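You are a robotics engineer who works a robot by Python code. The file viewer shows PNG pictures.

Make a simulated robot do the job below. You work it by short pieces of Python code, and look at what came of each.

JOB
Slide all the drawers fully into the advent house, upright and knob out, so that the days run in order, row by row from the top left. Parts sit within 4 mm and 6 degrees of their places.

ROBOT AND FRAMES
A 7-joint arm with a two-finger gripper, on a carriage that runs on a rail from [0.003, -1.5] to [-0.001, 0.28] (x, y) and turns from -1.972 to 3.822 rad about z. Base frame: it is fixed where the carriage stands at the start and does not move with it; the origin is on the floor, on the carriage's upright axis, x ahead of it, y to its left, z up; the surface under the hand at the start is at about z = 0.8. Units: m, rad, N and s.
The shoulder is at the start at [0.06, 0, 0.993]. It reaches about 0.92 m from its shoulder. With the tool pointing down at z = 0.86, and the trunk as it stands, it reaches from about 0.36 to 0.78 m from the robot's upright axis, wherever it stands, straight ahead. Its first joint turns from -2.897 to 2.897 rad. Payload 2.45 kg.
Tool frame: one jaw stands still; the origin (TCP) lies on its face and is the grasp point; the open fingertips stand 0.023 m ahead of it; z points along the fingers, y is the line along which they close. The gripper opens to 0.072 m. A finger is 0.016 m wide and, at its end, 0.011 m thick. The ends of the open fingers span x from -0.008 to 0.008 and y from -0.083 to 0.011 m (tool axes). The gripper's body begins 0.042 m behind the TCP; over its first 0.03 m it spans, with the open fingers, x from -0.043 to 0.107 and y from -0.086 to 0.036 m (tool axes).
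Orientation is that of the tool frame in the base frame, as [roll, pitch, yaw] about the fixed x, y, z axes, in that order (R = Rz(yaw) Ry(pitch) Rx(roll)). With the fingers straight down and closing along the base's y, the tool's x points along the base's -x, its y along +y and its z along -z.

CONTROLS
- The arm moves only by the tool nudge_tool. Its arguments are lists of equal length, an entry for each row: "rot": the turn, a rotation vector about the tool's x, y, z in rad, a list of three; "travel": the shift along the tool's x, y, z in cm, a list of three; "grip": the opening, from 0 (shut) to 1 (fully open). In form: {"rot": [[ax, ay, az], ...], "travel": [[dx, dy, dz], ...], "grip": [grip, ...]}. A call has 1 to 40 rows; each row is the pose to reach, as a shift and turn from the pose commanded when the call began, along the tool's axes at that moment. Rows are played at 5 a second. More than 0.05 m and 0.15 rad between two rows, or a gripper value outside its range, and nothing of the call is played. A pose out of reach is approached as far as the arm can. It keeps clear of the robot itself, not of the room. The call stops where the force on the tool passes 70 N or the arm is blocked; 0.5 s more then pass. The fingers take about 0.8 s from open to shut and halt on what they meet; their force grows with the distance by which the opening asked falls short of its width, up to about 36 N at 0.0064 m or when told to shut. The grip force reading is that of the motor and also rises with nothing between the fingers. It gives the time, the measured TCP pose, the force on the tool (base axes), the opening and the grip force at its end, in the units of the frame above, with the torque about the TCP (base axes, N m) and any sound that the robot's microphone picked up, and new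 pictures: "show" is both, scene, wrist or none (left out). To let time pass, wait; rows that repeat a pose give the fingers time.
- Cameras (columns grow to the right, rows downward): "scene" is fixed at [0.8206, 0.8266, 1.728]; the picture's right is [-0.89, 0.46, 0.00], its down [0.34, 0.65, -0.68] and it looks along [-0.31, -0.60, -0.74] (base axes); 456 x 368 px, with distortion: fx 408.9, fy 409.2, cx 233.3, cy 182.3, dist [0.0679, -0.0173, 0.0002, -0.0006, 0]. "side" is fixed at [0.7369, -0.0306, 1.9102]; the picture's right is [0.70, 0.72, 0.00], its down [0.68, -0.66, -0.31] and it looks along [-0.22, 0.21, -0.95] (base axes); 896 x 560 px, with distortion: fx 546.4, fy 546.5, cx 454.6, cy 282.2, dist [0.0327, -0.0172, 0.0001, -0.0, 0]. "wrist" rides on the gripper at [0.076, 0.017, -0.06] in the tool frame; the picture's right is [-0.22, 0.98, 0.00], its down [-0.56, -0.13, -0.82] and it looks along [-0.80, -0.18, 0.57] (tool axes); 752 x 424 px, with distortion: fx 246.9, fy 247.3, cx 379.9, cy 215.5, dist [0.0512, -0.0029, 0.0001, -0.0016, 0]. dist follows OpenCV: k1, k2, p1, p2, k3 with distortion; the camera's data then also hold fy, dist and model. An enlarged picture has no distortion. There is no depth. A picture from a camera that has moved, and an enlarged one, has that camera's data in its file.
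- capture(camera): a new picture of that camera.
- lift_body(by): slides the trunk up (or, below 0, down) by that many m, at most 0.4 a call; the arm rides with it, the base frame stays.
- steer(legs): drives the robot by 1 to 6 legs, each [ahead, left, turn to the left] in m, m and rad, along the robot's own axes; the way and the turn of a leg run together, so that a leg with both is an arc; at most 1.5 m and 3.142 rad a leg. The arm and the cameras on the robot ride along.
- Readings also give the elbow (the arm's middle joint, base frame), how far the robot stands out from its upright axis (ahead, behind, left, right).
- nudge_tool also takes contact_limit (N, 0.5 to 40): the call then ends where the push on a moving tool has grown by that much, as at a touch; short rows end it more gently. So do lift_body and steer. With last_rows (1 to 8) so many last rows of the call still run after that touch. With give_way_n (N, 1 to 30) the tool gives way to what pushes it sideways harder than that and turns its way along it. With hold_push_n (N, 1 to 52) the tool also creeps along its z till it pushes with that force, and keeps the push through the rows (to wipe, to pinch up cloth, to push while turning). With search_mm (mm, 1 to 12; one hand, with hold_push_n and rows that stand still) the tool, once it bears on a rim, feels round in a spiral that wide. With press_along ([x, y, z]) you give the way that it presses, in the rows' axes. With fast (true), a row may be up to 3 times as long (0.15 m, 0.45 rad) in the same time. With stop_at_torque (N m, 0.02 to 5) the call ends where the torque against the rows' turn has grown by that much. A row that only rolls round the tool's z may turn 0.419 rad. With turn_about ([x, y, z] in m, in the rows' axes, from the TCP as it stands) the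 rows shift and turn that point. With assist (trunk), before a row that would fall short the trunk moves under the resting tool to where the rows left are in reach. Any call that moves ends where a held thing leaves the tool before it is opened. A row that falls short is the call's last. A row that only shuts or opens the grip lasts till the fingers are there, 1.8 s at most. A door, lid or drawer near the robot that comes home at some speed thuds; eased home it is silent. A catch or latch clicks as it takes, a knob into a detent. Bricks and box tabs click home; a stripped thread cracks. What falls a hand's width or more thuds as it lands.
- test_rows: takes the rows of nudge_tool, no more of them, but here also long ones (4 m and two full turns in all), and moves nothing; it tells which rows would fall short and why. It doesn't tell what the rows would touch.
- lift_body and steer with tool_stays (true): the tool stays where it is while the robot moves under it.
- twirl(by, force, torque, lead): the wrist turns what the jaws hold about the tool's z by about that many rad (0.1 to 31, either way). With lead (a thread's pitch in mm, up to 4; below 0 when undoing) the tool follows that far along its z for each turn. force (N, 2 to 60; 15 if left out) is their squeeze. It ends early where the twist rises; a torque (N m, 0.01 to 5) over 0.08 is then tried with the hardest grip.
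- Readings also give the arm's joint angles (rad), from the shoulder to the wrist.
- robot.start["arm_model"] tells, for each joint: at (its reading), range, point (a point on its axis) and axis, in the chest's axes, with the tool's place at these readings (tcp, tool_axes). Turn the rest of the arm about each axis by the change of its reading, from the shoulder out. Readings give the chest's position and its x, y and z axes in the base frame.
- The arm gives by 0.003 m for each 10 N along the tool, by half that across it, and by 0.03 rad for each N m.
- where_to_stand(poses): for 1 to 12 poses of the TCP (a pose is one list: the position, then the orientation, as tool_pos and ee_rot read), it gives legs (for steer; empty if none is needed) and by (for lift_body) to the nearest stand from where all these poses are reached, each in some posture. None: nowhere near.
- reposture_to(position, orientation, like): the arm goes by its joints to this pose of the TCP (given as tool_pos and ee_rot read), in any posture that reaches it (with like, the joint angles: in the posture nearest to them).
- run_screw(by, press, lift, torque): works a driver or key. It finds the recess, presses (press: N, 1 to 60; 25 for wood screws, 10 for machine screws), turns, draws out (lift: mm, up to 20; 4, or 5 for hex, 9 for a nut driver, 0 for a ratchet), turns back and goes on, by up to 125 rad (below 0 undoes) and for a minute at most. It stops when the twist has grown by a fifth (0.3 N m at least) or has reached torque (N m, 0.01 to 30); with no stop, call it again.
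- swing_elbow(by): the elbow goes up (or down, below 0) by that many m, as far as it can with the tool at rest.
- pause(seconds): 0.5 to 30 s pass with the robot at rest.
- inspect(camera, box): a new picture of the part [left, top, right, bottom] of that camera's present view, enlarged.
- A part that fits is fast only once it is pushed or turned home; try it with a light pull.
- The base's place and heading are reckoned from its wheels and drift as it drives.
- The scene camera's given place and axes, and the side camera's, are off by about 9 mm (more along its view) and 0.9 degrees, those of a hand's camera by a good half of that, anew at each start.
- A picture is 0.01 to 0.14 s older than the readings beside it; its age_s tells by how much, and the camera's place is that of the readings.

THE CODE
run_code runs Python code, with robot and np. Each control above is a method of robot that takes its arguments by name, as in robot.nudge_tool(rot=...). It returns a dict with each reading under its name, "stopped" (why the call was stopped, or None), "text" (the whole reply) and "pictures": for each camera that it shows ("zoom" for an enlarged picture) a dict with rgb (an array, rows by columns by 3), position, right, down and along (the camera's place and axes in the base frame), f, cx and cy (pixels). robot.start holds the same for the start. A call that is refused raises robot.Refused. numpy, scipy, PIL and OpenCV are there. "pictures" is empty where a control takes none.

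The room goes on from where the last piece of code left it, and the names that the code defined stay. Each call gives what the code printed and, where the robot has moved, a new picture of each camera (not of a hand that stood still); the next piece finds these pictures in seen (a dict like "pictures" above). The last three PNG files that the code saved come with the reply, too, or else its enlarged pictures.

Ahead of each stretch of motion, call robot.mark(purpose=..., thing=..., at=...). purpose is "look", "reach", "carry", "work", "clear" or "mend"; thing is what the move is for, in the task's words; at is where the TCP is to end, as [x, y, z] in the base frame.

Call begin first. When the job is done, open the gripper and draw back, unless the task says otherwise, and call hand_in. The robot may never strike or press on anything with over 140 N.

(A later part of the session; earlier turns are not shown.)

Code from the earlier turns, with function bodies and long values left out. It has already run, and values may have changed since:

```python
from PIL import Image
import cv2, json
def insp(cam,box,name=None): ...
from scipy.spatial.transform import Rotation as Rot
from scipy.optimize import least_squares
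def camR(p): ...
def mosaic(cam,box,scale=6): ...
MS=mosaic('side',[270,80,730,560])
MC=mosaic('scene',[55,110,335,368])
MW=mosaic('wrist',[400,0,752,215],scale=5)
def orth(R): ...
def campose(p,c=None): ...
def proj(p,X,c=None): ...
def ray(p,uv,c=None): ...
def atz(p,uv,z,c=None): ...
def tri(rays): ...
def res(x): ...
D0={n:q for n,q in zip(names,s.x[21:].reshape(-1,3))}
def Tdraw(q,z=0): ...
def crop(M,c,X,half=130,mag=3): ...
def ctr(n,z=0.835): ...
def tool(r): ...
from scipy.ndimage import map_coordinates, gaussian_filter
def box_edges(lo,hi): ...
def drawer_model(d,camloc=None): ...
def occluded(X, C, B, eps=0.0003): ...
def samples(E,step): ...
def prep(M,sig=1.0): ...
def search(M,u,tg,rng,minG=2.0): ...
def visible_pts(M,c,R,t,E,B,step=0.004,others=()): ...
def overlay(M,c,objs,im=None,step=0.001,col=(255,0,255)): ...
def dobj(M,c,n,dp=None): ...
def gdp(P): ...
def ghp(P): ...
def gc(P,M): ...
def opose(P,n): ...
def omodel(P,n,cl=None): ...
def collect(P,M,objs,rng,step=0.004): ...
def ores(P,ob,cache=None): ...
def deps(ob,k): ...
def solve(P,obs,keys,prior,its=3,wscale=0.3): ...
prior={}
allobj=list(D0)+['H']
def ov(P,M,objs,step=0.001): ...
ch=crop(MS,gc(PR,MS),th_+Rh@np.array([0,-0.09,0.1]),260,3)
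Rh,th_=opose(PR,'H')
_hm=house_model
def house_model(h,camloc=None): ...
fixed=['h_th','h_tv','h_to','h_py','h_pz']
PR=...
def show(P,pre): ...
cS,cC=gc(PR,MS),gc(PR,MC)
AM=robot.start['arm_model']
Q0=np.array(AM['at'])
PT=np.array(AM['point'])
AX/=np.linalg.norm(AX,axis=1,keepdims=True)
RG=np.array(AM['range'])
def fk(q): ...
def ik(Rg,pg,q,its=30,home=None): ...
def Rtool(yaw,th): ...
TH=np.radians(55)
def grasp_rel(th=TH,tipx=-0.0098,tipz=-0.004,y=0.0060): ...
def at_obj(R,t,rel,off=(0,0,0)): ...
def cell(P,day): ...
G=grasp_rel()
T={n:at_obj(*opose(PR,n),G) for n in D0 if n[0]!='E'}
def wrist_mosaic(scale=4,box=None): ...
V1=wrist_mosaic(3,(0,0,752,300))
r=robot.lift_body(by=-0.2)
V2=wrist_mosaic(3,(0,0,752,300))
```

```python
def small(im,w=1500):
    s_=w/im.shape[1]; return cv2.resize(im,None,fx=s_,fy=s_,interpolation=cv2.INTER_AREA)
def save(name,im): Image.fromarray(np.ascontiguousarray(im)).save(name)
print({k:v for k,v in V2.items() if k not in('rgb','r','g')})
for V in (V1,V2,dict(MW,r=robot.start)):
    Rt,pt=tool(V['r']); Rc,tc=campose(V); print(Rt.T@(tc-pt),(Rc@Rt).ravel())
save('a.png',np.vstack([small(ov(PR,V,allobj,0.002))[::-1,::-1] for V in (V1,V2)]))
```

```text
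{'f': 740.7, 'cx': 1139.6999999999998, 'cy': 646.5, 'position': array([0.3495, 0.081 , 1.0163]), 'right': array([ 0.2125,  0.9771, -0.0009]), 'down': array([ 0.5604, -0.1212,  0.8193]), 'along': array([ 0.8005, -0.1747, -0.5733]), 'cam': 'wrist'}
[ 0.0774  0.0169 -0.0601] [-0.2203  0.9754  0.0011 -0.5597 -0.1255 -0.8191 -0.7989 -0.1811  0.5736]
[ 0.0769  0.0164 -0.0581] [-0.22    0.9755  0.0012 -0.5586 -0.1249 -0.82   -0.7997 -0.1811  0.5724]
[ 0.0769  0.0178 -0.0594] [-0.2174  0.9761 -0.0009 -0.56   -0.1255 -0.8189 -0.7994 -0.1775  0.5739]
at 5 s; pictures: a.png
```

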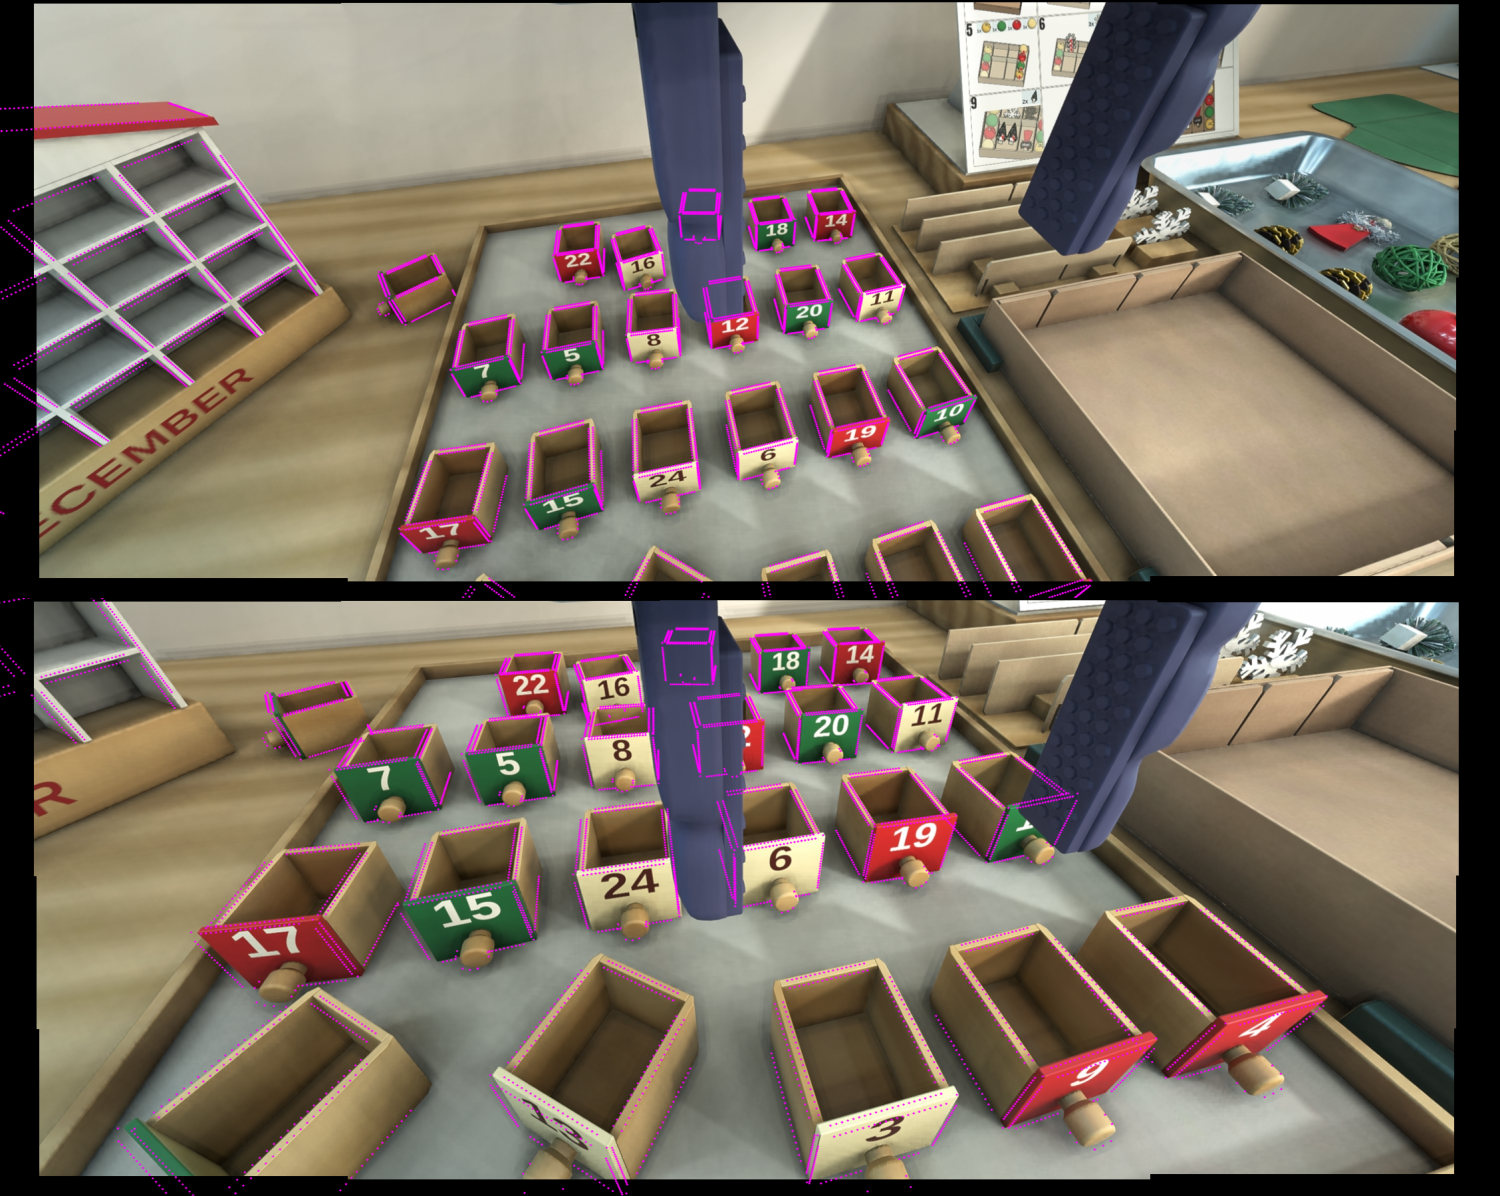

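```python
for V in (dict(MW,r=robot.start),V1,V2):
    r=V['r']; print(V['position'],V['right'],V['along'])
    R,p,_,_=fk(np.array(r['joint angles'])); C=np.array(r['chest axes']).T
    print('  fk',C@p+np.array(r['chest position']),r['tool_pos'],r['ee_rot'],r['joint angles'],r['chest position'])
r=robot.capture(camera='wrist'); print(r['text']); print({k:v for k,v in r['pictures']['wrist'].items() if k!='rgb'})
print(V1['r']['pictures'].keys())
print(open('now.json').read()[:1500])
```

```text
[ 0.3474 -0.1714  1.2162] [0.218  0.9759 0.0004] [ 0.7993 -0.1784 -0.5738]
  fk [ 0.4247 -0.1892  1.157 ] [0.4243, -0.1893, 1.1568] [-3.141, 0.0, 3.141] [0.585, 0.126, 0.12, 1.724, -0.466, 1.538, -0.911] [-0.0, -0.0001, 0.993]
[0.348  0.0817 1.2165] [ 0.2129  0.9771 -0.0008] [ 0.7996 -0.1747 -0.5745]
  fk [0.4257 0.0639 1.1561] [0.4255, 0.0654, 1.1563] [3.141, -0.001, -3.134] [0.585, 0.126, 0.12, 1.724, -0.466, 1.538, -0.911] [-0.0003, 0.2501, 0.9921]
[0.3495 0.081  1.0163] [ 0.2125  0.9771 -0.0009] [ 0.8005 -0.1747 -0.5733]
  fk [0.4259 0.0663 0.9569] [0.4265, 0.0652, 0.9581] [3.141, -0.001, -3.134] [0.588, 0.126, 0.126, 1.724, -0.466, 1.538, -0.909] [-0.0006, 0.2515, 0.7928]
taken
{'position': array([0.3495, 0.081 , 1.0163]), 'right': array([ 0.2125,  0.9771, -0.0009]), 'down': array([ 0.5604, -0.1212,  0.8193]), 'along': array([ 0.8005, -0.1747, -0.5733]), 'f': 246.9, 'cx': 379.9, 'cy': 215.5, 'fy': 247.3, 'dist': array([ 0.0512, -0.0029,  0.0001, -0.0016,  0.    ]), 'model': 'radial', 'age_s': 0.107}
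dict_keys(['scene'])
{"scene": "pics/094_scene", "wrist": "pics/094_wrist", "side": "pics/094_side"}
at 5 s; pictures: none, as the robot has not moved
```

```python
HE_R=orth(np.array([[-0.219,0.9757,0.0004],[-0.5594,-0.1253,-0.8193],[-0.7993,-0.180,0.5733]])); HE_t=np.array([0.0768,0.017,-0.0595])
def tool_from_cam(V):
    Rc,tc=campose(V); Rt=Rc.T@HE_R; return Rt,tc-Rt@HE_t
def hand_boxes(w,m=0.002):
    B=[((-0.009,-0.001,-0.042),(0.009,0.012,0.023)),((-0.009,0,-0.042),(0.009,0.018,0.0)),((-0.009,-w-0.012,-0.042),(0.009,-w+0.001,0.023)),((-0.009,-w-0.018,-0.042),(0.009,-w,0.0)),((-0.023,-0.086,-0.075),(0.023,0.036,-0.042))]
    B=np.array(B,float);B[:,0]-=m;B[:,1]+=m;return B
def collect(P,M,objs,rng,step=0.004,extra=(),use=None):
    out=[];c=gc(P,M);tc=campose(M,c)[1]
    allo={n:opose(P,n)+(omodel(P,n)[1],) for n in objs}
    ex=list(extra)
    if M['cam']=='wrist': ex.append(tool_from_cam(M)+(hand_boxes(M.get('w',0.072)),))
    for n in (use or objs):
        R,t=opose(P,n); cl=R.T@(tc-t); E,B=omodel(P,n,cl)
        oth=[v for k,v in allo.items() if k!=n and (k=='H' or n=='H' or np.linalg.norm(v[1]-t)<0.26)]+ex
        I,S,u,tg=visible_pts(M,c,R,t,E,B,step,oth)
        if len(I)==0: continue
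        w,nn,ok,b=search(M,u,tg,rng)
        if ok.sum()>5: out.append(dict(M=M,n=n,cl=cl,I=I[ok],S=S[ok],w=w[ok],nn=nn[ok],wt=np.clip(b[ok]/8,0.3,1)))
    return out
def addview(P,V,vid,st=0.0006,sr=0.001):
    V['vid']=vid
    for i in range(6): P['v_%s_%d'%(vid,i)]=0.; prior['v_%s_%d'%(vid,i)]=(0,st if i<3 else sr)
addview(PR,MW,'0',0.002,0.003);addview(PR,V1,'1');addview(PR,V2,'2')
for V in (V1,V2):
    for rng in (9,6,4):
        obs=collect(PR,V,allobj,rng); ks=['v_%s_%d'%(V['vid'],i) for i in range(6)]
        PR,m,sdv=solve(PR,obs,ks,{},its=2)
    print(m,[round(PR[k],4) for k in ks])
for rng in (3,2.5):
    obs=collect(PR,MS,allobj,rng*0.8)+collect(PR,MC,allobj,rng)+collect(PR,MW,[n for n in D0 if n[0]!='A'],rng*1.3)+collect(PR,V1,allobj,rng)+collect(PR,V2,allobj,rng)
    PR,m,sdv=solve(PR,obs,[k for k in PR if k not in fixed],prior,its=2); print(m)
show(PR,'dhzHcv'); show(sdv,'zHc')
VF=wrist_mosaic(5,(150,110,470,320))
Rt,pt=tool_from_cam(VF); im=VF['rgb'].copy()
for lo,hi in (((-0.008,0,-0.042),(0.008,0.011,0.023)),((-0.008,-0.083,-0.042),(0.008,-0.072,0.023))):
    for a,b in box_edges(lo,hi):
        u=proj(VF,np.array([a,b])@Rt.T+pt,gc(PR,VF)); cv2.line(im,tuple(u[0].round().astype(int)),tuple(u[1].round().astype(int)),(255,255,0),1,cv2.LINE_AA)
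save('a.png',im)
save('b.png',ov(PR,V1,['H'],0.002)[100:800,1500:])
```

```text
0.2787433455239522 [np.float64(-0.0003), np.float64(-0.0003), np.float64(0.0), np.float64(0.0005), np.float64(-0.0025), np.float64(0.0002)]
0.35659493546345533 [np.float64(0.0004), np.float64(-0.0), np.float64(-0.0018), np.float64(-0.001), np.float64(-0.002), np.float64(-0.0)]
0.21221893136730224
0.20237103587973354
{'d_Wf': 0.044, 'd_Hf': 0.04, 'd_tf': 0.0028, 'd_Wb': 0.0443, 'd_Hb': 0.0361, 'd_L': 0.0502, 'd_tw': 0.003, 'd_zk': 0.0118, 'd_rk': 0.0064, 'd_k0': 0.0056, 'd_k1': 0.013, 'h_py': 0.05, 'h_pz': 0.046, 'h_tv': 0.004, 'h_th': 0.004, 'h_dep': 0.0538, 'h_rf': -0.0053, 'h_rb': 0.0573, 'h_rw': 0.1593, 'h_ez': 0.1927, 'h_rz': 0.258, 'h_to': 0.004, 'c_side0': -0.0047, 'c_side1': 0.0005, 'c_side2': 0.0144, 'c_side3': 0.0032, 'c_side4': 0.0098, 'c_side5': -0.003, 'c_scene0': 0.0019, 'c_scene1': 0.0005, 'c_scene2': -0.0089, 'c_scene3': -0.0001, 'c_scene4': -0.0221, 'c_scene5': 0.0091, 'c_wrist0': 0.0005, 'c_wrist1': 0.0017, 'c_wrist2': 0.0022, 'c_wrist3': -0.0044, 'c_wrist4': -0.002, 'c_wrist5': -0.0017, 'ztray': 0.8112, 'ztab': 0.8032, 'Hx': 0.6221, 'Hy': 0.4949, 'Hz': 0.8432, 'Ha': 0.9492, 'v_0_0': 0.0001, 'v_0_1': 0.0001, 'v_0_2': 0.001, 'v_0_3': -0.0002, 'v_0_4': 0.0016, 'v_0_5': -0.0003, 'v_1_0': -0.0002, 'v_1_1': -0.0001, 'v_1_2': 0.001, 'v_1_3': 0.0003, 'v_1_4': -0.0001, 'v_1_5': 0.0001, 'v_2_0': 0.0002, 'v_2_1': 0.0002, 'v_2_2': -0.001, 'v_2_3': -0.0004, 'v_2_4': -0.0002, 'v_2_5': -0.0001}
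{'c_side0': 0.0021, 'c_side1': 0.0021, 'c_side2': 0.0024, 'c_side3': 0.0009, 'c_side4': 0.0011, 'c_side5': 0.0023, 'c_scene0': 0.0025, 'c_scene1': 0.0021, 'c_scene2': 0.0023, 'c_scene3': 0.0006, 'c_scene4': 0.0016, 'c_scene5': 0.0018, 'c_wrist0': 0.0018, 'c_wrist1': 0.0021, 'c_wrist2': 0.0023, 'c_wrist3': 0.0009, 'c_wrist4': 0.002, 'c_wrist5': 0.0015, 'ztray': 0.0024, 'ztab': 0.0024, 'Hx': 0.002, 'Hy': 0.0018, 'Hz': 0.0024, 'Ha': 0.0024}
at 5 s; pictures: a.png, b.png
```

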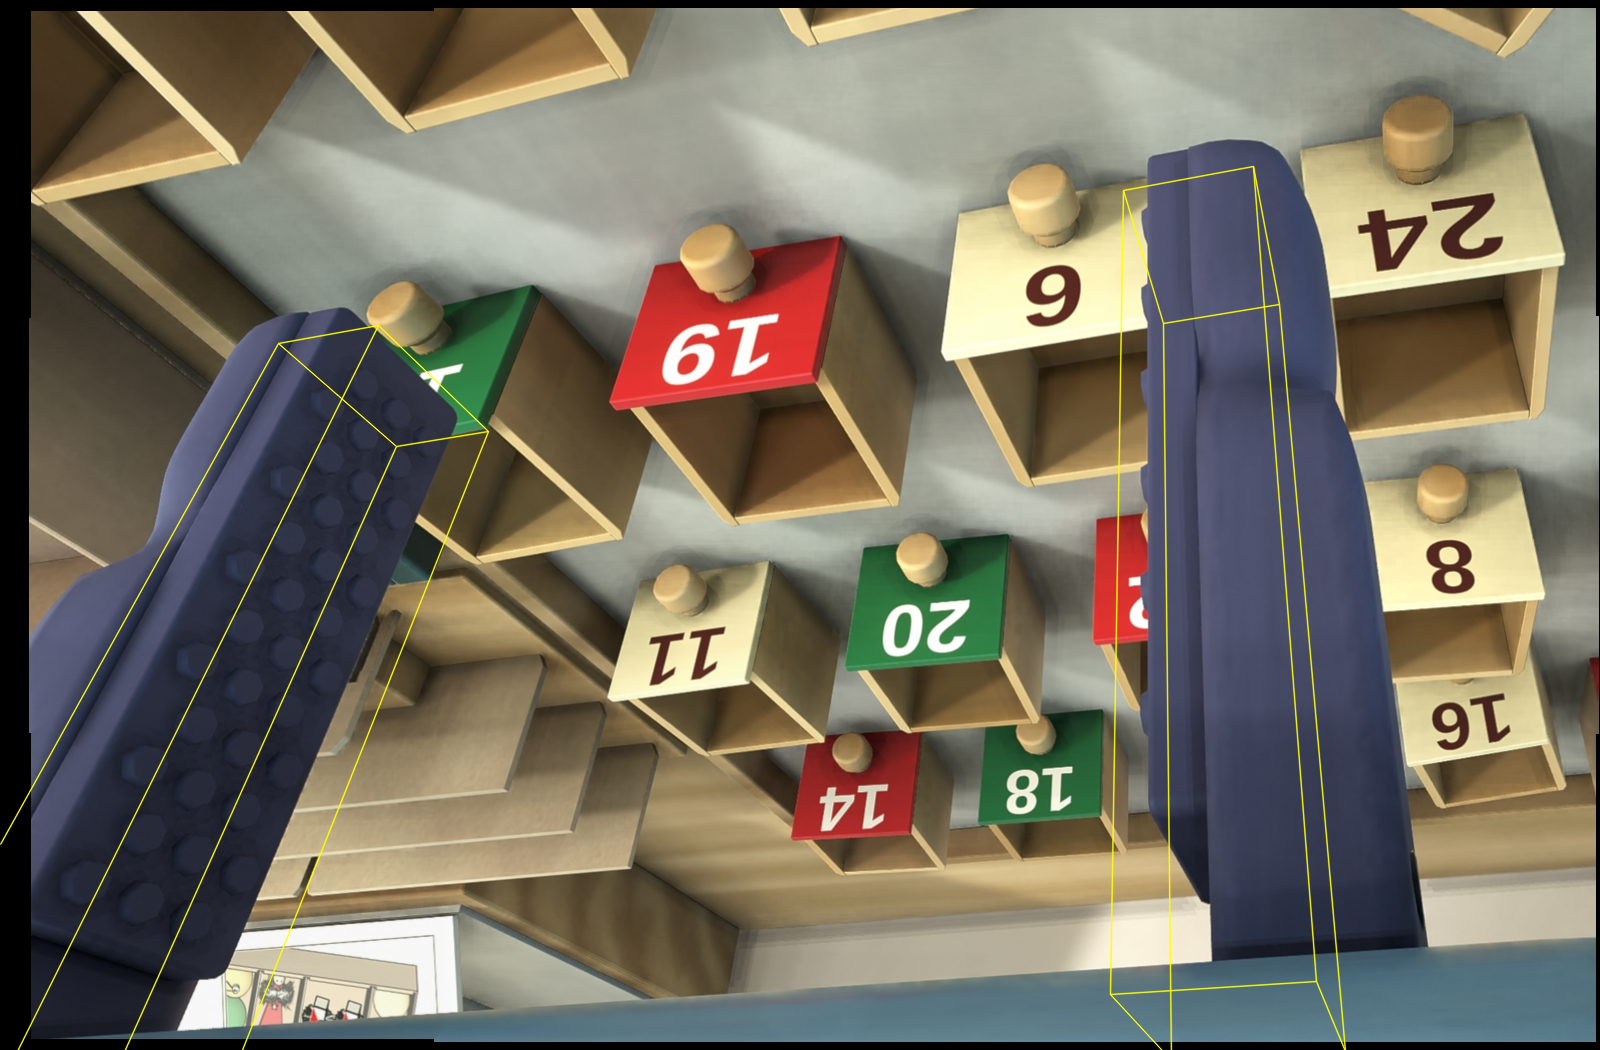

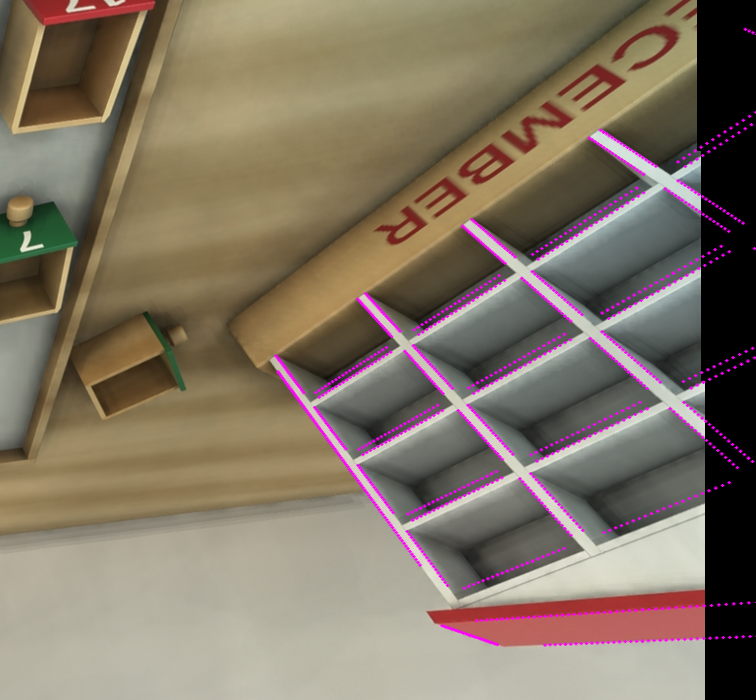

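```python
def rectify(P,M,n='H',yr=(0.17,-0.17),zr=(0.21,-0.02),res=0.00025,x=0.0):
    R,t=opose(P,n) if isinstance(n,str) else n
    ys=np.arange(yr[0],yr[1],-res);zs=np.arange(zr[0],zr[1],-res)
    Y,Zz=np.meshgrid(ys,zs); X=np.stack([np.full_like(Y,x),Y,Zz],-1)@R.T+t
    u=proj(M,X,gc(P,M)).astype(np.float32)
    return cv2.remap(M['rgb'],u[...,0],u[...,1],cv2.INTER_LINEAR),ys,zs
ims=[]
for M in (V1,MS):
    im,ys,zs=rectify(PR,M,yr=(0.01,-0.17)); 
    for z in np.arange(0,0.2,0.01):
        j=int(round((zs[0]-z)/0.00025)); cv2.line(im,(0,j),(25,j),(255,0,0),1); cv2.putText(im,'%d'%round(z*1000),(28,j+5),0,0.45,(255,0,0),1)
    g=im[:,500:580].astype(float).mean((1,2)); d=np.diff(gaussian_filter(g,1.5))
    print([(round(float(zs[j]*1000),1),round(float(d[j]))) for j in range(1,len(d)-1) if abs(d[j])>4 and abs(d[j])>=abs(d[j-1]) and abs(d[j])>abs(d[j+1])])
    ims.append(im)
save('a.png',np.hstack(ims))
Rt,pt=tool_from_cam(VF); c0=gc(PR,VF)
pts=np.array([(0.008,0.0006,0.023),(0.008,-0.0726,0.023),(-0.008,-0.0726,0.023)]); uv=np.array([(1147,155),(347,303),(464,414)])
f_=lambda t:(proj(VF,pts@Rt.T+pt,np.r_[t,c0[3:]])-uv).ravel()
s_=least_squares(f_,c0[:3],x_scale=0.001); print(s_.x,s_.fun)
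cW2=np.r_[s_.x,c0[3:]]
im=VF['rgb'].copy()
for lo,hi in (((-0.008,0.0006,-0.042),(0.008,0.011,0.023)),((-0.008,-0.083,-0.042),(0.008,-0.0726,0.023))):
    for a,b in box_edges(lo,hi):
        u=proj(VF,np.array([a,b])@Rt.T+pt,cW2); cv2.line(im,tuple(u[0].round().astype(int)),tuple(u[1].round().astype(int)),(255,255,0),1,cv2.LINE_AA)
save('b.png',im)
```

```text
[(188.7, -7), (187.5, 8), (184.2, -29), (142.0, 10), (138.2, -24), (96.0, 10), (92.0, -23), (50.0, 8), (46.0, -22), (39.0, -5), (4.2, 5)]
[(185.5, 4), (183.2, 5), (180.2, -20), (138.7, 7), (134.0, -20), (92.7, 6), (88.0, -18), (46.7, 6), (42.0, -25)]
[-0.0009  0.0028  0.0081] [-0.6002 -1.237  -0.2894 -0.5396  1.0819  2.1665]
at 5 s; pictures: a.png, b.png
```

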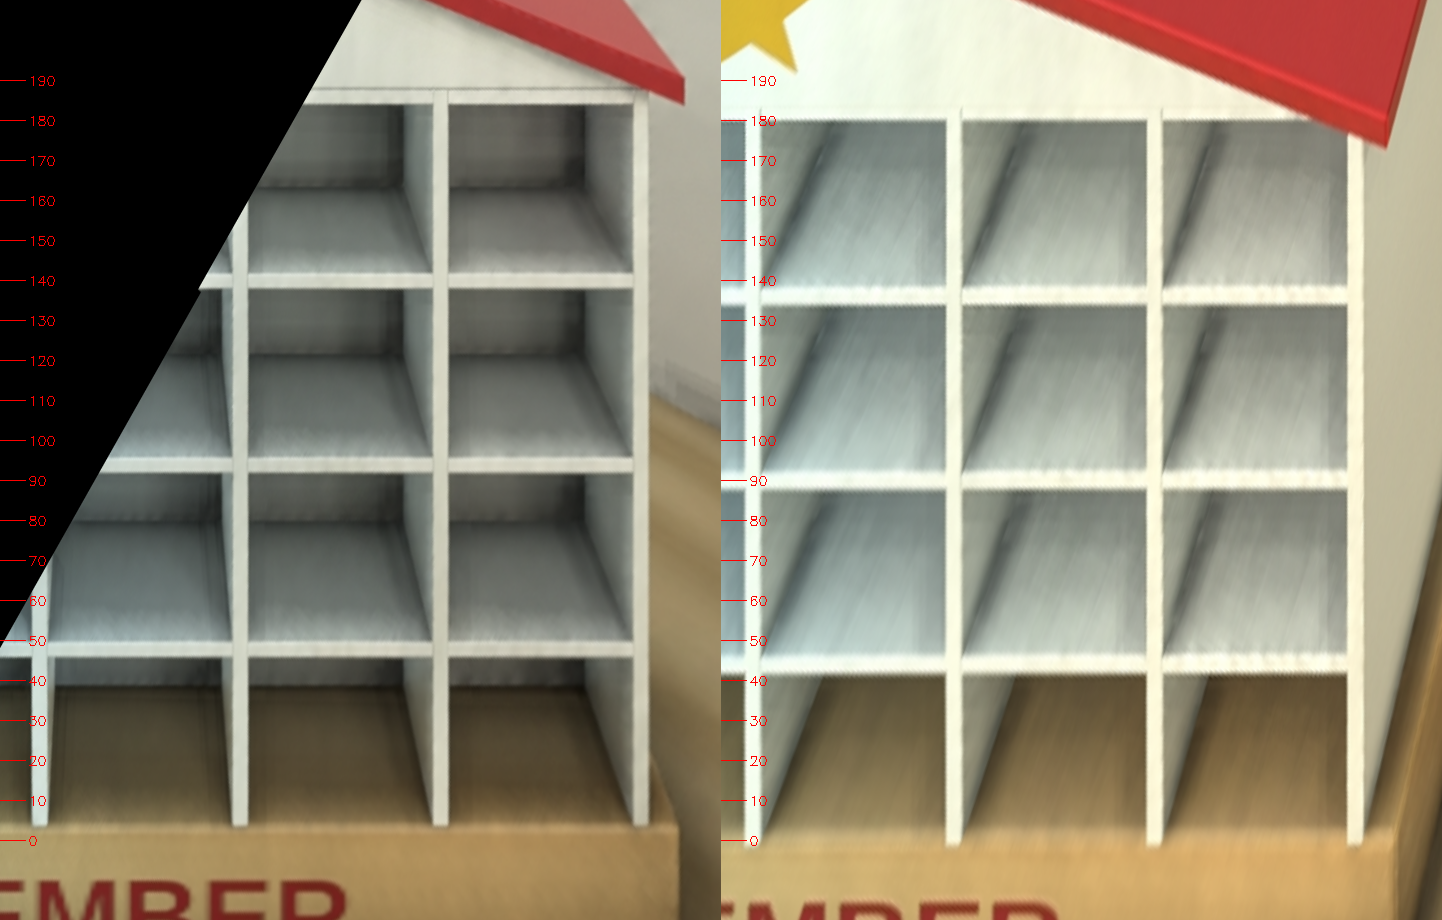

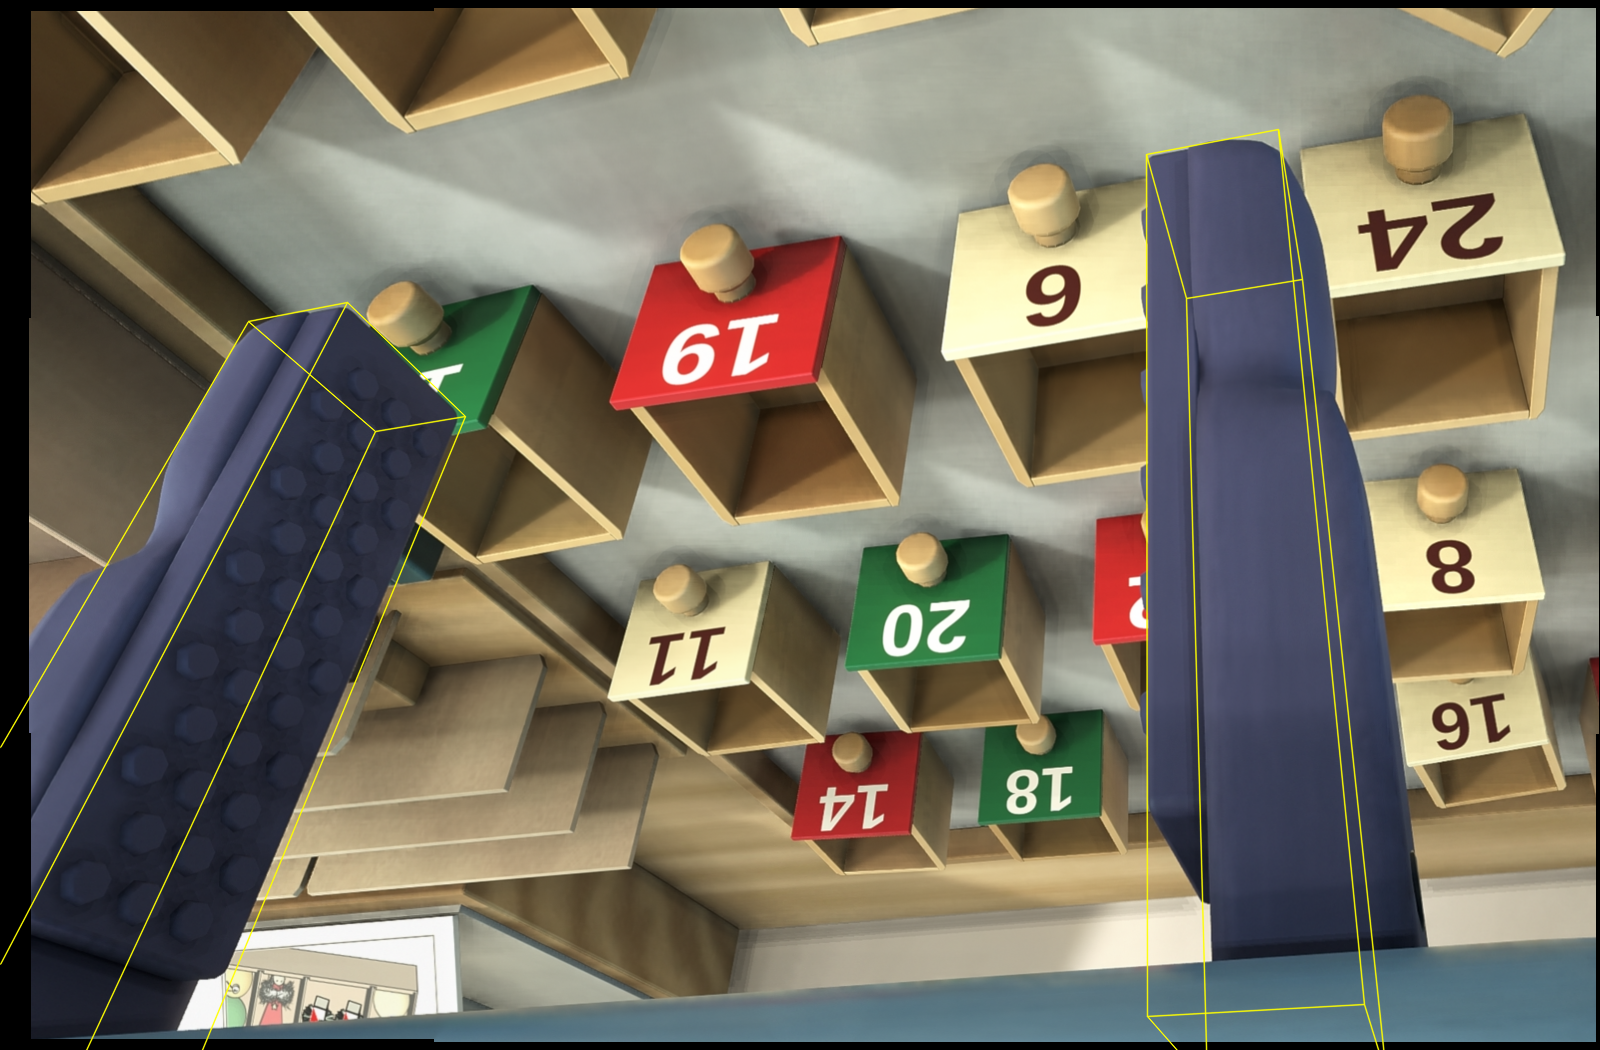

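```python
prior.update(c_wrist0=(-0.001,0.0007),c_wrist1=(0.0028,0.001),c_wrist2=(0.007,0.0015))
Rh,th_=opose(PR,'H')
PR['Hz']+=0.0058; PR['Hx']+=0.0019*Rh[0,0];PR['Hy']+=0.0019*Rh[1,0]
for k in ('h_ez','h_rz'): PR[k]-=0.0058
for k in ('h_rf','h_rb','h_dep'): PR[k]-=0.0019
for rng in (3,2.5,2.2):
    obs=collect(PR,MS,allobj,rng*0.8)+collect(PR,MC,allobj,rng)+collect(PR,MW,[n for n in D0 if n[0]!='A'],rng*1.3)+collect(PR,V1,allobj,rng)+collect(PR,V2,allobj,rng)
    PR,m,sdv=solve(PR,obs,[k for k in PR if k not in fixed],prior,its=2); print(m)
show(PR,'dhzHcv')
for n in D0: print(n,round(PR[n+'x'],4),round(PR[n+'y'],4),round(np.degrees(PR[n+'a']),1),end=' | ')
ims=[]
for M in (V1,MS):
    im,ys,zs=rectify(PR,M,yr=(0.01,-0.17)); 
    g=im[:,500:580].astype(float).mean((1,2)); d=np.diff(gaussian_filter(g,1.5))
    print([(round(float(zs[j]*1000),1),round(float(d[j]))) for j in range(1,len(d)-1) if abs(d[j])>4 and abs(d[j])>=abs(d[j-1]) and abs(d[j])>abs(d[j+1])])
save('b.png',np.hstack([ov(PR,V1,['H'],0.002)[100:800,1500:],ov(PR,ch,['H'],0.002)[800:1500,500:1400]]))
```

```text
0.21761037964712854
0.21157209715837327
0.20704866233254732
{'d_Wf': 0.0439, 'd_Hf': 0.0399, 'd_tf': 0.0028, 'd_Wb': 0.0442, 'd_Hb': 0.0361, 'd_L': 0.0501, 'd_tw': 0.003, 'd_zk': 0.0118, 'd_rk': 0.0064, 'd_k0': 0.0056, 'd_k1': 0.013, 'h_py': 0.05, 'h_pz': 0.046, 'h_tv': 0.004, 'h_th': 0.004, 'h_dep': 0.0517, 'h_rf': -0.0068, 'h_rb': 0.0556, 'h_rw': 0.1589, 'h_ez': 0.1856, 'h_rz': 0.2509, 'h_to': 0.004, 'c_side0': -0.003, 'c_side1': 0.0038, 'c_side2': 0.0162, 'c_side3': 0.0039, 'c_side4': 0.0107, 'c_side5': -0.0014, 'c_scene0': -0.0006, 'c_scene1': 0.0008, 'c_scene2': -0.0056, 'c_scene3': -0.0, 'c_scene4': -0.0208, 'c_scene5': 0.0104, 'c_wrist0': -0.0009, 'c_wrist1': 0.003, 'c_wrist2': 0.0065, 'c_wrist3':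 -0.0044, 'c_wrist4': -0.0034, 'c_wrist5': -0.0005, 'ztray': 0.8104, 'ztab': 0.8024, 'Hx': 0.6254, 'Hy': 0.4935, 'Hz': 0.849, 'Ha': 0.9514, 'v_0_0': 0.0006, 'v_0_1': 0.0002, 'v_0_2': 0.0013, 'v_0_3': -0.0002, 'v_0_4': 0.0016, 'v_0_5': -0.0004, 'v_1_0': -0.0002, 'v_1_1': -0.0002, 'v_1_2': 0.001, 'v_1_3': 0.0002, 'v_1_4': 0.0, 'v_1_5': 0.0003, 'v_2_0': 0.0002, 'v_2_1': 0.0003, 'v_2_2': -0.0012, 'v_2_3': -0.0003, 'v_2_4': -0.0003, 'v_2_5': -0.0002}
A1 0.404 -0.1187 0.3 | A2 0.4038 -0.0481 2.6 | A3 0.4034 0.0243 1.1 | A4 0.426 0.1226 -37.2 | A5 0.4336 0.2233 -37.2 | B1 0.5186 -0.1196 3.4 | B2 0.5182 -0.046 -1.0 | B3 0.5179 0.0248 1.0 | B4 0.5175 0.0974 -1.0 | B5 0.5173 0.1673 3.3 | B6 0.517 0.2423 -4.3 | C1 0.6331 -0.1186 2.4 | C2 0.6328 -0.0446 -3.0 | C3 0.6324 0.0261 -0.6 | C4 0.6321 0.0992 -3.8 | C5 0.6318 0.1688 1.0 | C6 0.6315 0.2391 4.1 | D1 0.7477 -0.1152 -4.5 | D2 0.7474 -0.0448 -1.4 | D3 0.7804 0.0371 -13.1 | D4 0.725 0.1042 10.6 | D5 0.7463 0.1698 -0.3 | E1 0.7494 0.3539 -60.8 | E2 0.4314 0.4538 -147.4 | [(180.7, -7), (179.7, 9), (176.5, -29), (134.2, 10), (130.2, -24), (88.0, 9), (84.0, -23), (42.0, 8), (38.0, -22), (31.0, -5), (-3.8, 5)]
[(175.0, 4), (172.2, 5), (169.5, -19), (128.0, 7), (123.2, -20), (81.7, 6), (77.0, -17), (35.5, 6), (30.7, -24)]
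at 5 s; pictures: b.png
```

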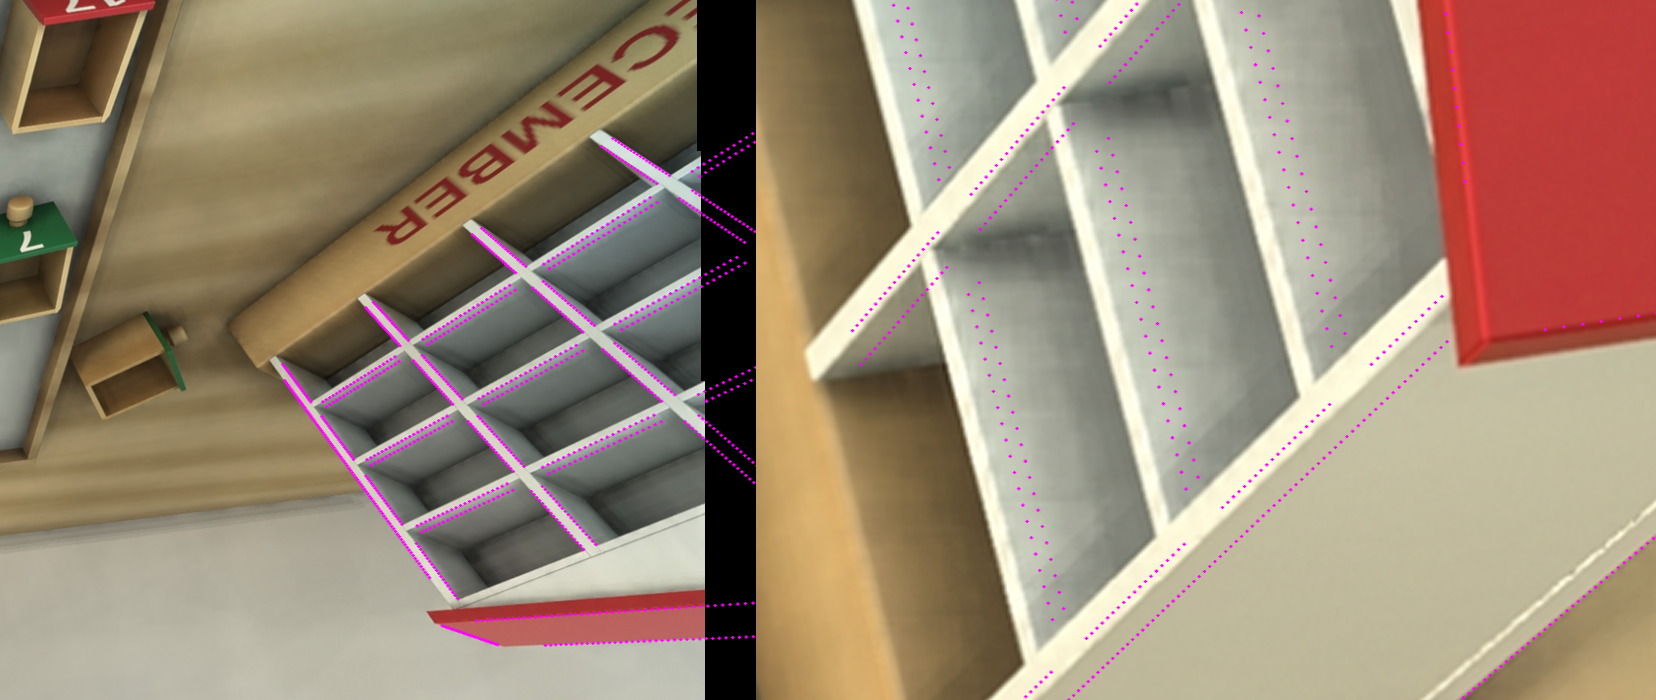

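```python
Rh,th_=opose(PR,'H')
PR['Hz']-=0.0017; PR['Hx']-=0.0034*Rh[0,0];PR['Hy']-=0.0034*Rh[1,0]
for k in ('h_ez','h_rz'): PR[k]+=0.0017
for k in ('h_rf','h_rb','h_dep'): PR[k]+=0.0034
for rng in (3,2.5,2.2):
    obs=collect(PR,MS,allobj,rng*0.8)+collect(PR,MC,allobj,rng)+collect(PR,MW,[n for n in D0 if n[0]!='A'],rng*1.3)+collect(PR,V1,allobj,rng)+collect(PR,V2,allobj,rng)
    PR,m,sdv=solve(PR,obs,[k for k in PR if k not in fixed],prior,its=2); print(m)
show(PR,'dhzHcv')
for M in (V1,MS):
    im,ys,zs=rectify(PR,M,yr=(0.01,-0.17)); 
    g=im[:,500:580].astype(float).mean((1,2)); d=np.diff(gaussian_filter(g,1.5))
    print([(round(float(zs[j]*1000),1),round(float(d[j]))) for j in range(1,len(d)-1) if abs(d[j])>4 and abs(d[j])>=abs(d[j-1]) and abs(d[j])>abs(d[j+1])])
save('b.png',np.hstack([ov(PR,V1,['H'],0.002)[100:800,1500:],ov(PR,ch,['H'],0.002)[800:1500,500:1400]]))
```

```text
0.21152307988514618
0.19510017018228418
0.19217808819752358
{'d_Wf': 0.0441, 'd_Hf': 0.0401, 'd_tf': 0.0028, 'd_Wb': 0.0444, 'd_Hb': 0.0362, 'd_L': 0.0503, 'd_tw': 0.003, 'd_zk': 0.0118, 'd_rk': 0.0065, 'd_k0': 0.0056, 'd_k1': 0.013, 'h_py': 0.05, 'h_pz': 0.046, 'h_tv': 0.004, 'h_th': 0.004, 'h_dep': 0.0563, 'h_rf': -0.0034, 'h_rb': 0.0593, 'h_rw': 0.1596, 'h_ez': 0.188, 'h_rz': 0.2534, 'h_to': 0.004, 'c_side0': -0.0026, 'c_side1': 0.004, 'c_side2': 0.0131, 'c_side3': 0.004, 'c_side4': 0.0106, 'c_side5': -0.0015, 'c_scene0': -0.0007, 'c_scene1': 0.0018, 'c_scene2': -0.0095, 'c_scene3': -0.0002, 'c_scene4': -0.0207, 'c_scene5': 0.0102, 'c_wrist0': -0.001, 'c_wrist1': 0.0029, 'c_wrist2': 0.0064, 'c_wrist3': -0.0043, 'c_wrist4': -0.0034, 'c_wrist5': -0.0007, 'ztray': 0.8092, 'ztab': 0.8012, 'Hx': 0.6243, 'Hy': 0.4924, 'Hz': 0.8463, 'Ha': 0.9517, 'v_0_0': -0.0002, 'v_0_1': 0.0005, 'v_0_2': 0.0012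, 'v_0_3': -0.0002, 'v_0_4': 0.0017, 'v_0_5': -0.0004, 'v_1_0': -0.0002, 'v_1_1': -0.0, 'v_1_2': 0.0008, 'v_1_3': 0.0003, 'v_1_4': -0.0001, 'v_1_5': 0.0002, 'v_2_0': 0.0002, 'v_2_1': -0.0, 'v_2_2': -0.001, 'v_2_3': -0.0004, 'v_2_4': -0.0002, 'v_2_5': -0.0002}
[(184.5, -7), (183.5, 9), (180.0, -28), (138.0, 10), (134.0, -24), (92.0, 10), (88.0, -23), (46.2, 8), (42.0, -22), (35.2, -5), (0.5, 5)]
[(188.2, 4), (185.0, 4), (183.0, 4), (180.0, -21), (138.5, 7), (133.7, -20), (92.7, 6), (87.7, -18), (46.7, 6), (41.7, -25)]
at 5 s; pictures: b.png
```

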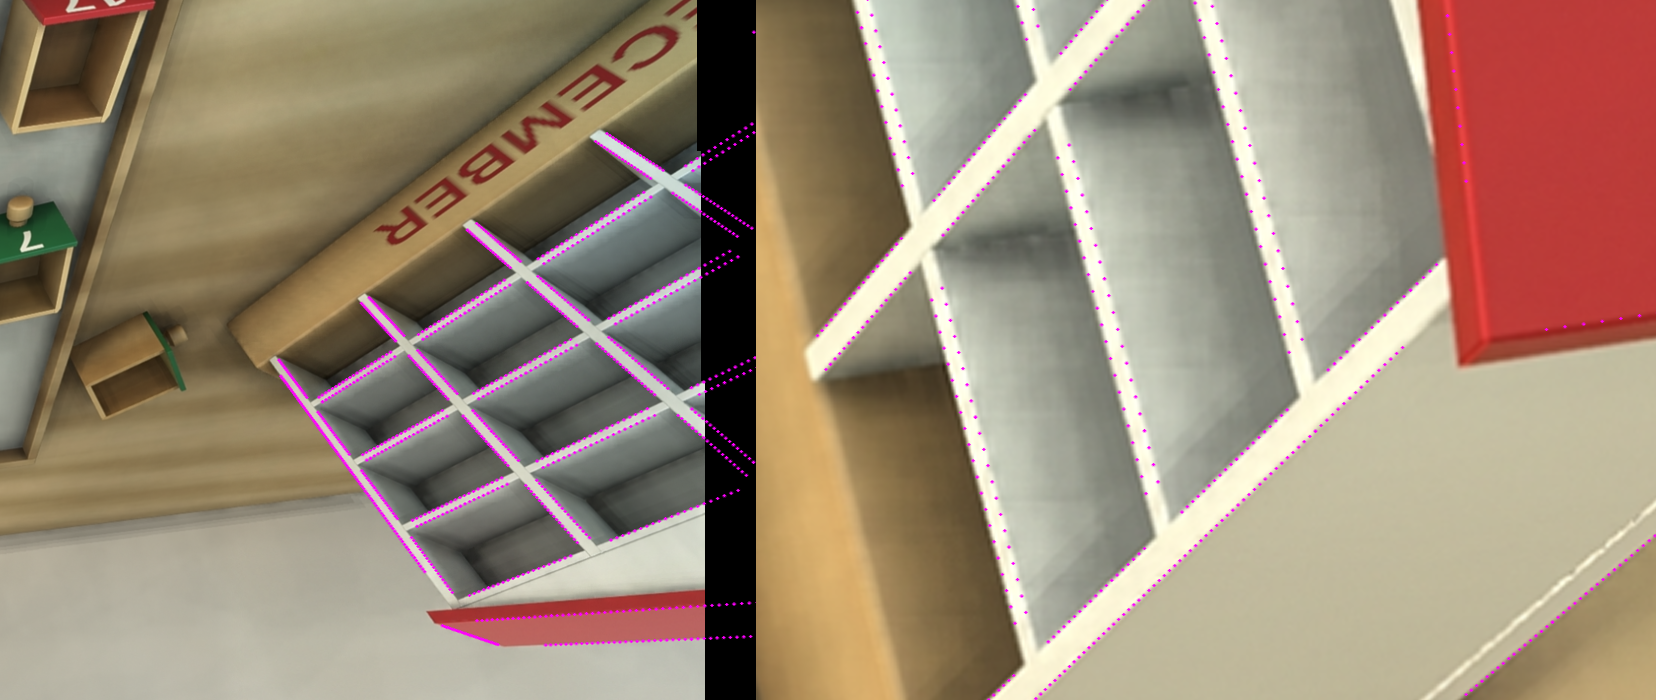

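```python
DAY={'A1':4,'A2':9,'A3':3,'A4':13,'A5':23,'B1':10,'B2':19,'B3':6,'B4':24,'B5':15,'B6':17,'C1':11,'C2':20,'C3':12,'C4':8,'C5':5,'C6':7,'D1':14,'D2':18,'D3':1,'D4':16,'D5':22,'E1':2,'E2':21}
LEFT=list(D0); DONE=[]
A_=np.array
def compose(a,b): return a[0]@b[0],a[1]+a[0]@b[1]
def inv(a): return a[0].T,-a[0].T@a[1]
def rv(R): return Rot.from_matrix(R).as_rotvec()
def RV(v): return Rot.from_rotvec(v).as_matrix()
# ---- clearance model
def surf(lo,hi,st=0.005):
    g=[np.linspace(lo[i],hi[i],max(2,int(np.ceil((hi[i]-lo[i])/st))+1)) for i in range(3)]
    P=np.stack(np.meshgrid(*g,indexing='ij'),-1).reshape(-1,3)
    return P[(np.isclose(P,lo)|np.isclose(P,hi)).any(1)]
def cyl(r,z0,z1,st=0.008):
    a=np.arange(0,2*np.pi,st/r); return A_([(r*np.cos(b),r*np.sin(b),z) for b in a for z in np.linspace(z0,z1,int((z1-z0)/st)+2)])
camp=A_([(0.090,-0.051),(0.108,-0.063),(0.094,-0.088),(0.076,-0.072),(0.099,-0.057),(0.083,-0.061),(0.06,-0.08),(0.045,-0.085)])
HAND={'body':surf(A_((-0.023,-0.086,-0.08)),A_((0.023,0.036,-0.042)),0.008),'box':surf(A_((-0.043,-0.035,-0.08)),A_((-0.02,0.035,-0.042))),'flange':cyl(0.042,-0.15,-0.075),
 'cam':A_([(x,y,z) for x,z in camp for y in np.linspace(-0.005,0.045,8)])}
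def fingers(w):
    return np.vstack([surf(A_((-0.008,0,-0.042)),A_((0.008,0.011,0.023)),0.004),surf(A_((-0.008,0,-0.042)),A_((0.008,0.018,0.005)),0.006),surf(A_((-0.008,-w-0.011,-0.042)),A_((0.008,-w,0.023)),0.004),surf(A_((-0.008,-w-0.018,-0.042)),A_((0.008,-w,0.005)),0.006)])
DB=A_([((0,-0.022,0),(0.003,0.022,0.04)),((0,-0.022,0),(0.05,0.022,0.036)),((-0.013,-0.0065,0.0055),(0,0.0065,0.0185))])
DPTS=np.vstack([surf(b[0],b[1],0.006) for b in DB])
def scene_boxes(skip=(),house=True):
    S={}; I=(np.eye(3),np.zeros(3)); zt=PR['ztab'];zy=PR['ztray']
    S['table']=(I,A_([((0.315,-1.5,0.7),(0.95,0.73,zt))]))
    S['tray']=(I,A_([((0.35,-0.172,0.7),(0.85,0.297,zy)),((0.349,-0.174,0.7),(0.359,0.297,zy+0.013)),((0.842,-0.174,0.7),(0.853,0.297,zy+0.013)),((0.349,-0.174,0.7),(0.853,-0.163,zy+0.013)),((0.349,0.285,0.7),(0.853,0.297,zy+0.013))]))
    S['carton']=(I,A_([((0.36,-0.5,0.7),(0.6,-0.205,0.86)),((0.62,-0.4,0.7),(0.78,-0.2,0.865))]))
    S['wall']=(I,A_([((0.96,-1.5,0.0),(1.2,1.5,2))]))
    if house:
        B=[((-0.001,-0.161,-0.046),(0.135,0.161,0)),((0,-0.152,0),(0.056,0.152,0.19))]+[((-0.004,-0.161*(1-k/10),0.18),(0.06,0.161*(1-k/10),0.188+0.0066*(k+1))) for k in range(10)]
        S['house']=(opose(PR,'H'),A_(B))
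    for n in LEFT:
        if n not in skip: S[n]=(opose(PR,n),DB)
    for d in DONE:
        if d not in skip: S['k%d'%d]=(cell(PR,d),DB[2:])
    return S
def bdist(X,T,B):
    Y=(X-T[1])@T[0]; d=np.maximum(B[None,:,0]-Y[:,None],Y[:,None]-B[None,:,1])
    return (np.linalg.norm(np.maximum(d,0),axis=2)+np.minimum(d.max(2),0)).min()
def clearance(poses,ws,held=None,skip=(),n=5):
    S=scene_boxes(skip); best={}
    for i,((R,p),w) in enumerate(zip(poses,ws)):
        parts=dict(HAND);parts['fingers']=fingers(w)
        if held is not None: parts['held']=DPTS@held[0].T+held[1]
        for pn,X in parts.items():
            X=X@R.T+p; c=X.mean(0)
            for sn,(T,B) in S.items():
                if bdist(c[None],T,B)>0.1: continue
                d=bdist(X,T,B)
                if d<best.get((pn,sn),(9,))[0]: best[(pn,sn)]=(d,i)
    return [(k[0],k[1],round(float(v[0])*1000,1),v[1]) for k,v in sorted(best.items(),key=lambda kv:kv[1][0])[:n]]
# ---- paths: rounded polyline, smooth timing
from scipy.interpolate import BSpline
def curve(W,n=400):
    W=A_(W,float);k=min(3,len(W)-1); kn=np.r_[[0]*k,np.linspace(0,1,len(W)-k+1),[1]*k]
    return BSpline(kn,W,k)(np.linspace(0,1,n))
def sstep(x): x=np.clip(x,0,1);return x*x*(3-2*x)
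def plan(T0,T1,via,rot=(0.0,1.0),vmax=0.22,wmax=0.65,acc=0.45,vend=0.0,slow0=None,slow1=None,rotfn=None):
    P=curve([T0[1]]+list(via)+[T1[1]]); ds=np.linalg.norm(np.diff(P,axis=0),axis=1); s_=np.r_[0,np.cumsum(ds)]
    f=sstep((s_/s_[-1]-rot[0])/(rot[1]-rot[0])); w=rv(T1[0]@T0[0].T)
    if rotfn is None: rotfn=lambda a:RV(w*a)@T0[0]
    ang=sum(np.linalg.norm(rv(rotfn(b)@rotfn(a).T)) for a,b in zip(np.linspace(0,0.9,10),np.linspace(0.1,1,10)))
    dl=np.maximum(ds,np.diff(f)*ang*vmax/wmax)+1e-9; l=np.r_[0,np.cumsum(dl)]
    v=np.minimum(vmax,np.minimum(np.sqrt(2*acc*l+0.02**2),np.sqrt(2*acc*0.6*(l[-1]-l)+0.015**2)))
    if slow0: v=np.minimum(v,np.sqrt(slow0[1]**2+2*acc*np.maximum(s_-slow0[0],0)))
    if slow1: v=np.minimum(v,np.sqrt(slow1[1]**2+2*acc*0.6*np.maximum(s_[-1]-s_-slow1[0],0)))
    t=np.r_[0,np.cumsum(dl/((v[1:]+v[:-1])/2))]; N=int(np.ceil(t[-1]/0.2))
    u=np.interp(np.arange(1,N+1)/N*t[-1],t,np.arange(len(t)))
    return [(rotfn(np.interp(a,np.arange(len(t)),f)),A_([np.interp(a,np.arange(len(t)),P[:,k]) for k in range(3)])) for a in u]
def rows(T0,poses,grips):
    return dict(rot=[[float(x) for x in rv(T0[0].T@R)] for R,p in poses],travel=[[float(x) for x in 100*(T0[0].T@(p-T0[1]))] for R,p in poses],grip=[float(g) for g in grips])
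def pose_of(V,P=None):
    P=P or PR; v=A_([P.get('v_%s_%d'%(V['vid'],i),0) for i in range(6)]); Rc,tc=campose(V,v); Rt=Rc.T@HE_R; return Rt,tc-Rt@HE_t
CUR=pose_of(V2); print(CUR,tool(V2['r']))
GO=0.31
G=grasp_rel(tipx=-0.0102,tipz=-0.0038,y=0.0060)
n='A3'; Td=opose(PR,n)
pre=at_obj(*Td,G,(-0.022,0.003,0.032))
ps=plan(CUR,pre,[CUR[1]+A_([-0.04,-0.02,-0.005]),pre[1]+A_([-0.012,0,0.03])],rot=(0,0.9))
gs=np.linspace(1,GO,len(ps))
print(len(ps),clearance(ps,gs*0.072)); print(robot.test_rows(**rows(CUR,ps,gs))['text'])
print(clearance([at_obj(*Td,G,(0,0.002,0))],[0.022]))
for d in (3,21):
    DONE=[x for x in range(1,25) if x!=d]; print(d,clearance([at_obj(*cell(PR,d),G,(0.002,0,0))],[0.022]))
DONE=[]
```

```text
(array([[-1.    , -0.0068, -0.0005],
       [-0.0068,  1.    , -0.    ],
       [ 0.0005,  0.    , -1.    ]]), array([0.4256, 0.0649, 0.9573])) (array([[-1.    , -0.0076, -0.001 ],
       [-0.0076,  1.    ,  0.0006],
       [ 0.001 ,  0.0006, -1.    ]]), array([0.4265, 0.0652, 0.9581]))
9 [('fingers', 'tray', 23.2, 8), ('fingers', 'A3', 26.1, 8), ('fingers', 'A2', 34.9, 7), ('fingers', 'table', 43.7, 8), ('body', 'tray', 74.7, 8)]
every row is in reach
[('fingers', 'A3', 1.5, 0), ('fingers', 'tray', 3.6, 0), ('fingers', 'table', 11.7, 0), ('fingers', 'A2', 22.4, 0), ('body', 'tray', 36.8, 0)]
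3 [('fingers', 'house', 1.6, 0), ('box', 'house', 6.3, 0), ('fingers', 'k4', 11.7, 0), ('fingers', 'k2', 20.7, 0), ('body', 'house', 22.6, 0)]
21 [('fingers', 'house', 1.6, 0), ('box', 'k9', 4.5, 0), ('box', 'k8', 5.2, 0), ('box', 'house', 10.3, 0), ('fingers', 'k22', 11.7, 0)]
at 5 s; pictures: scene, wrist, side
```

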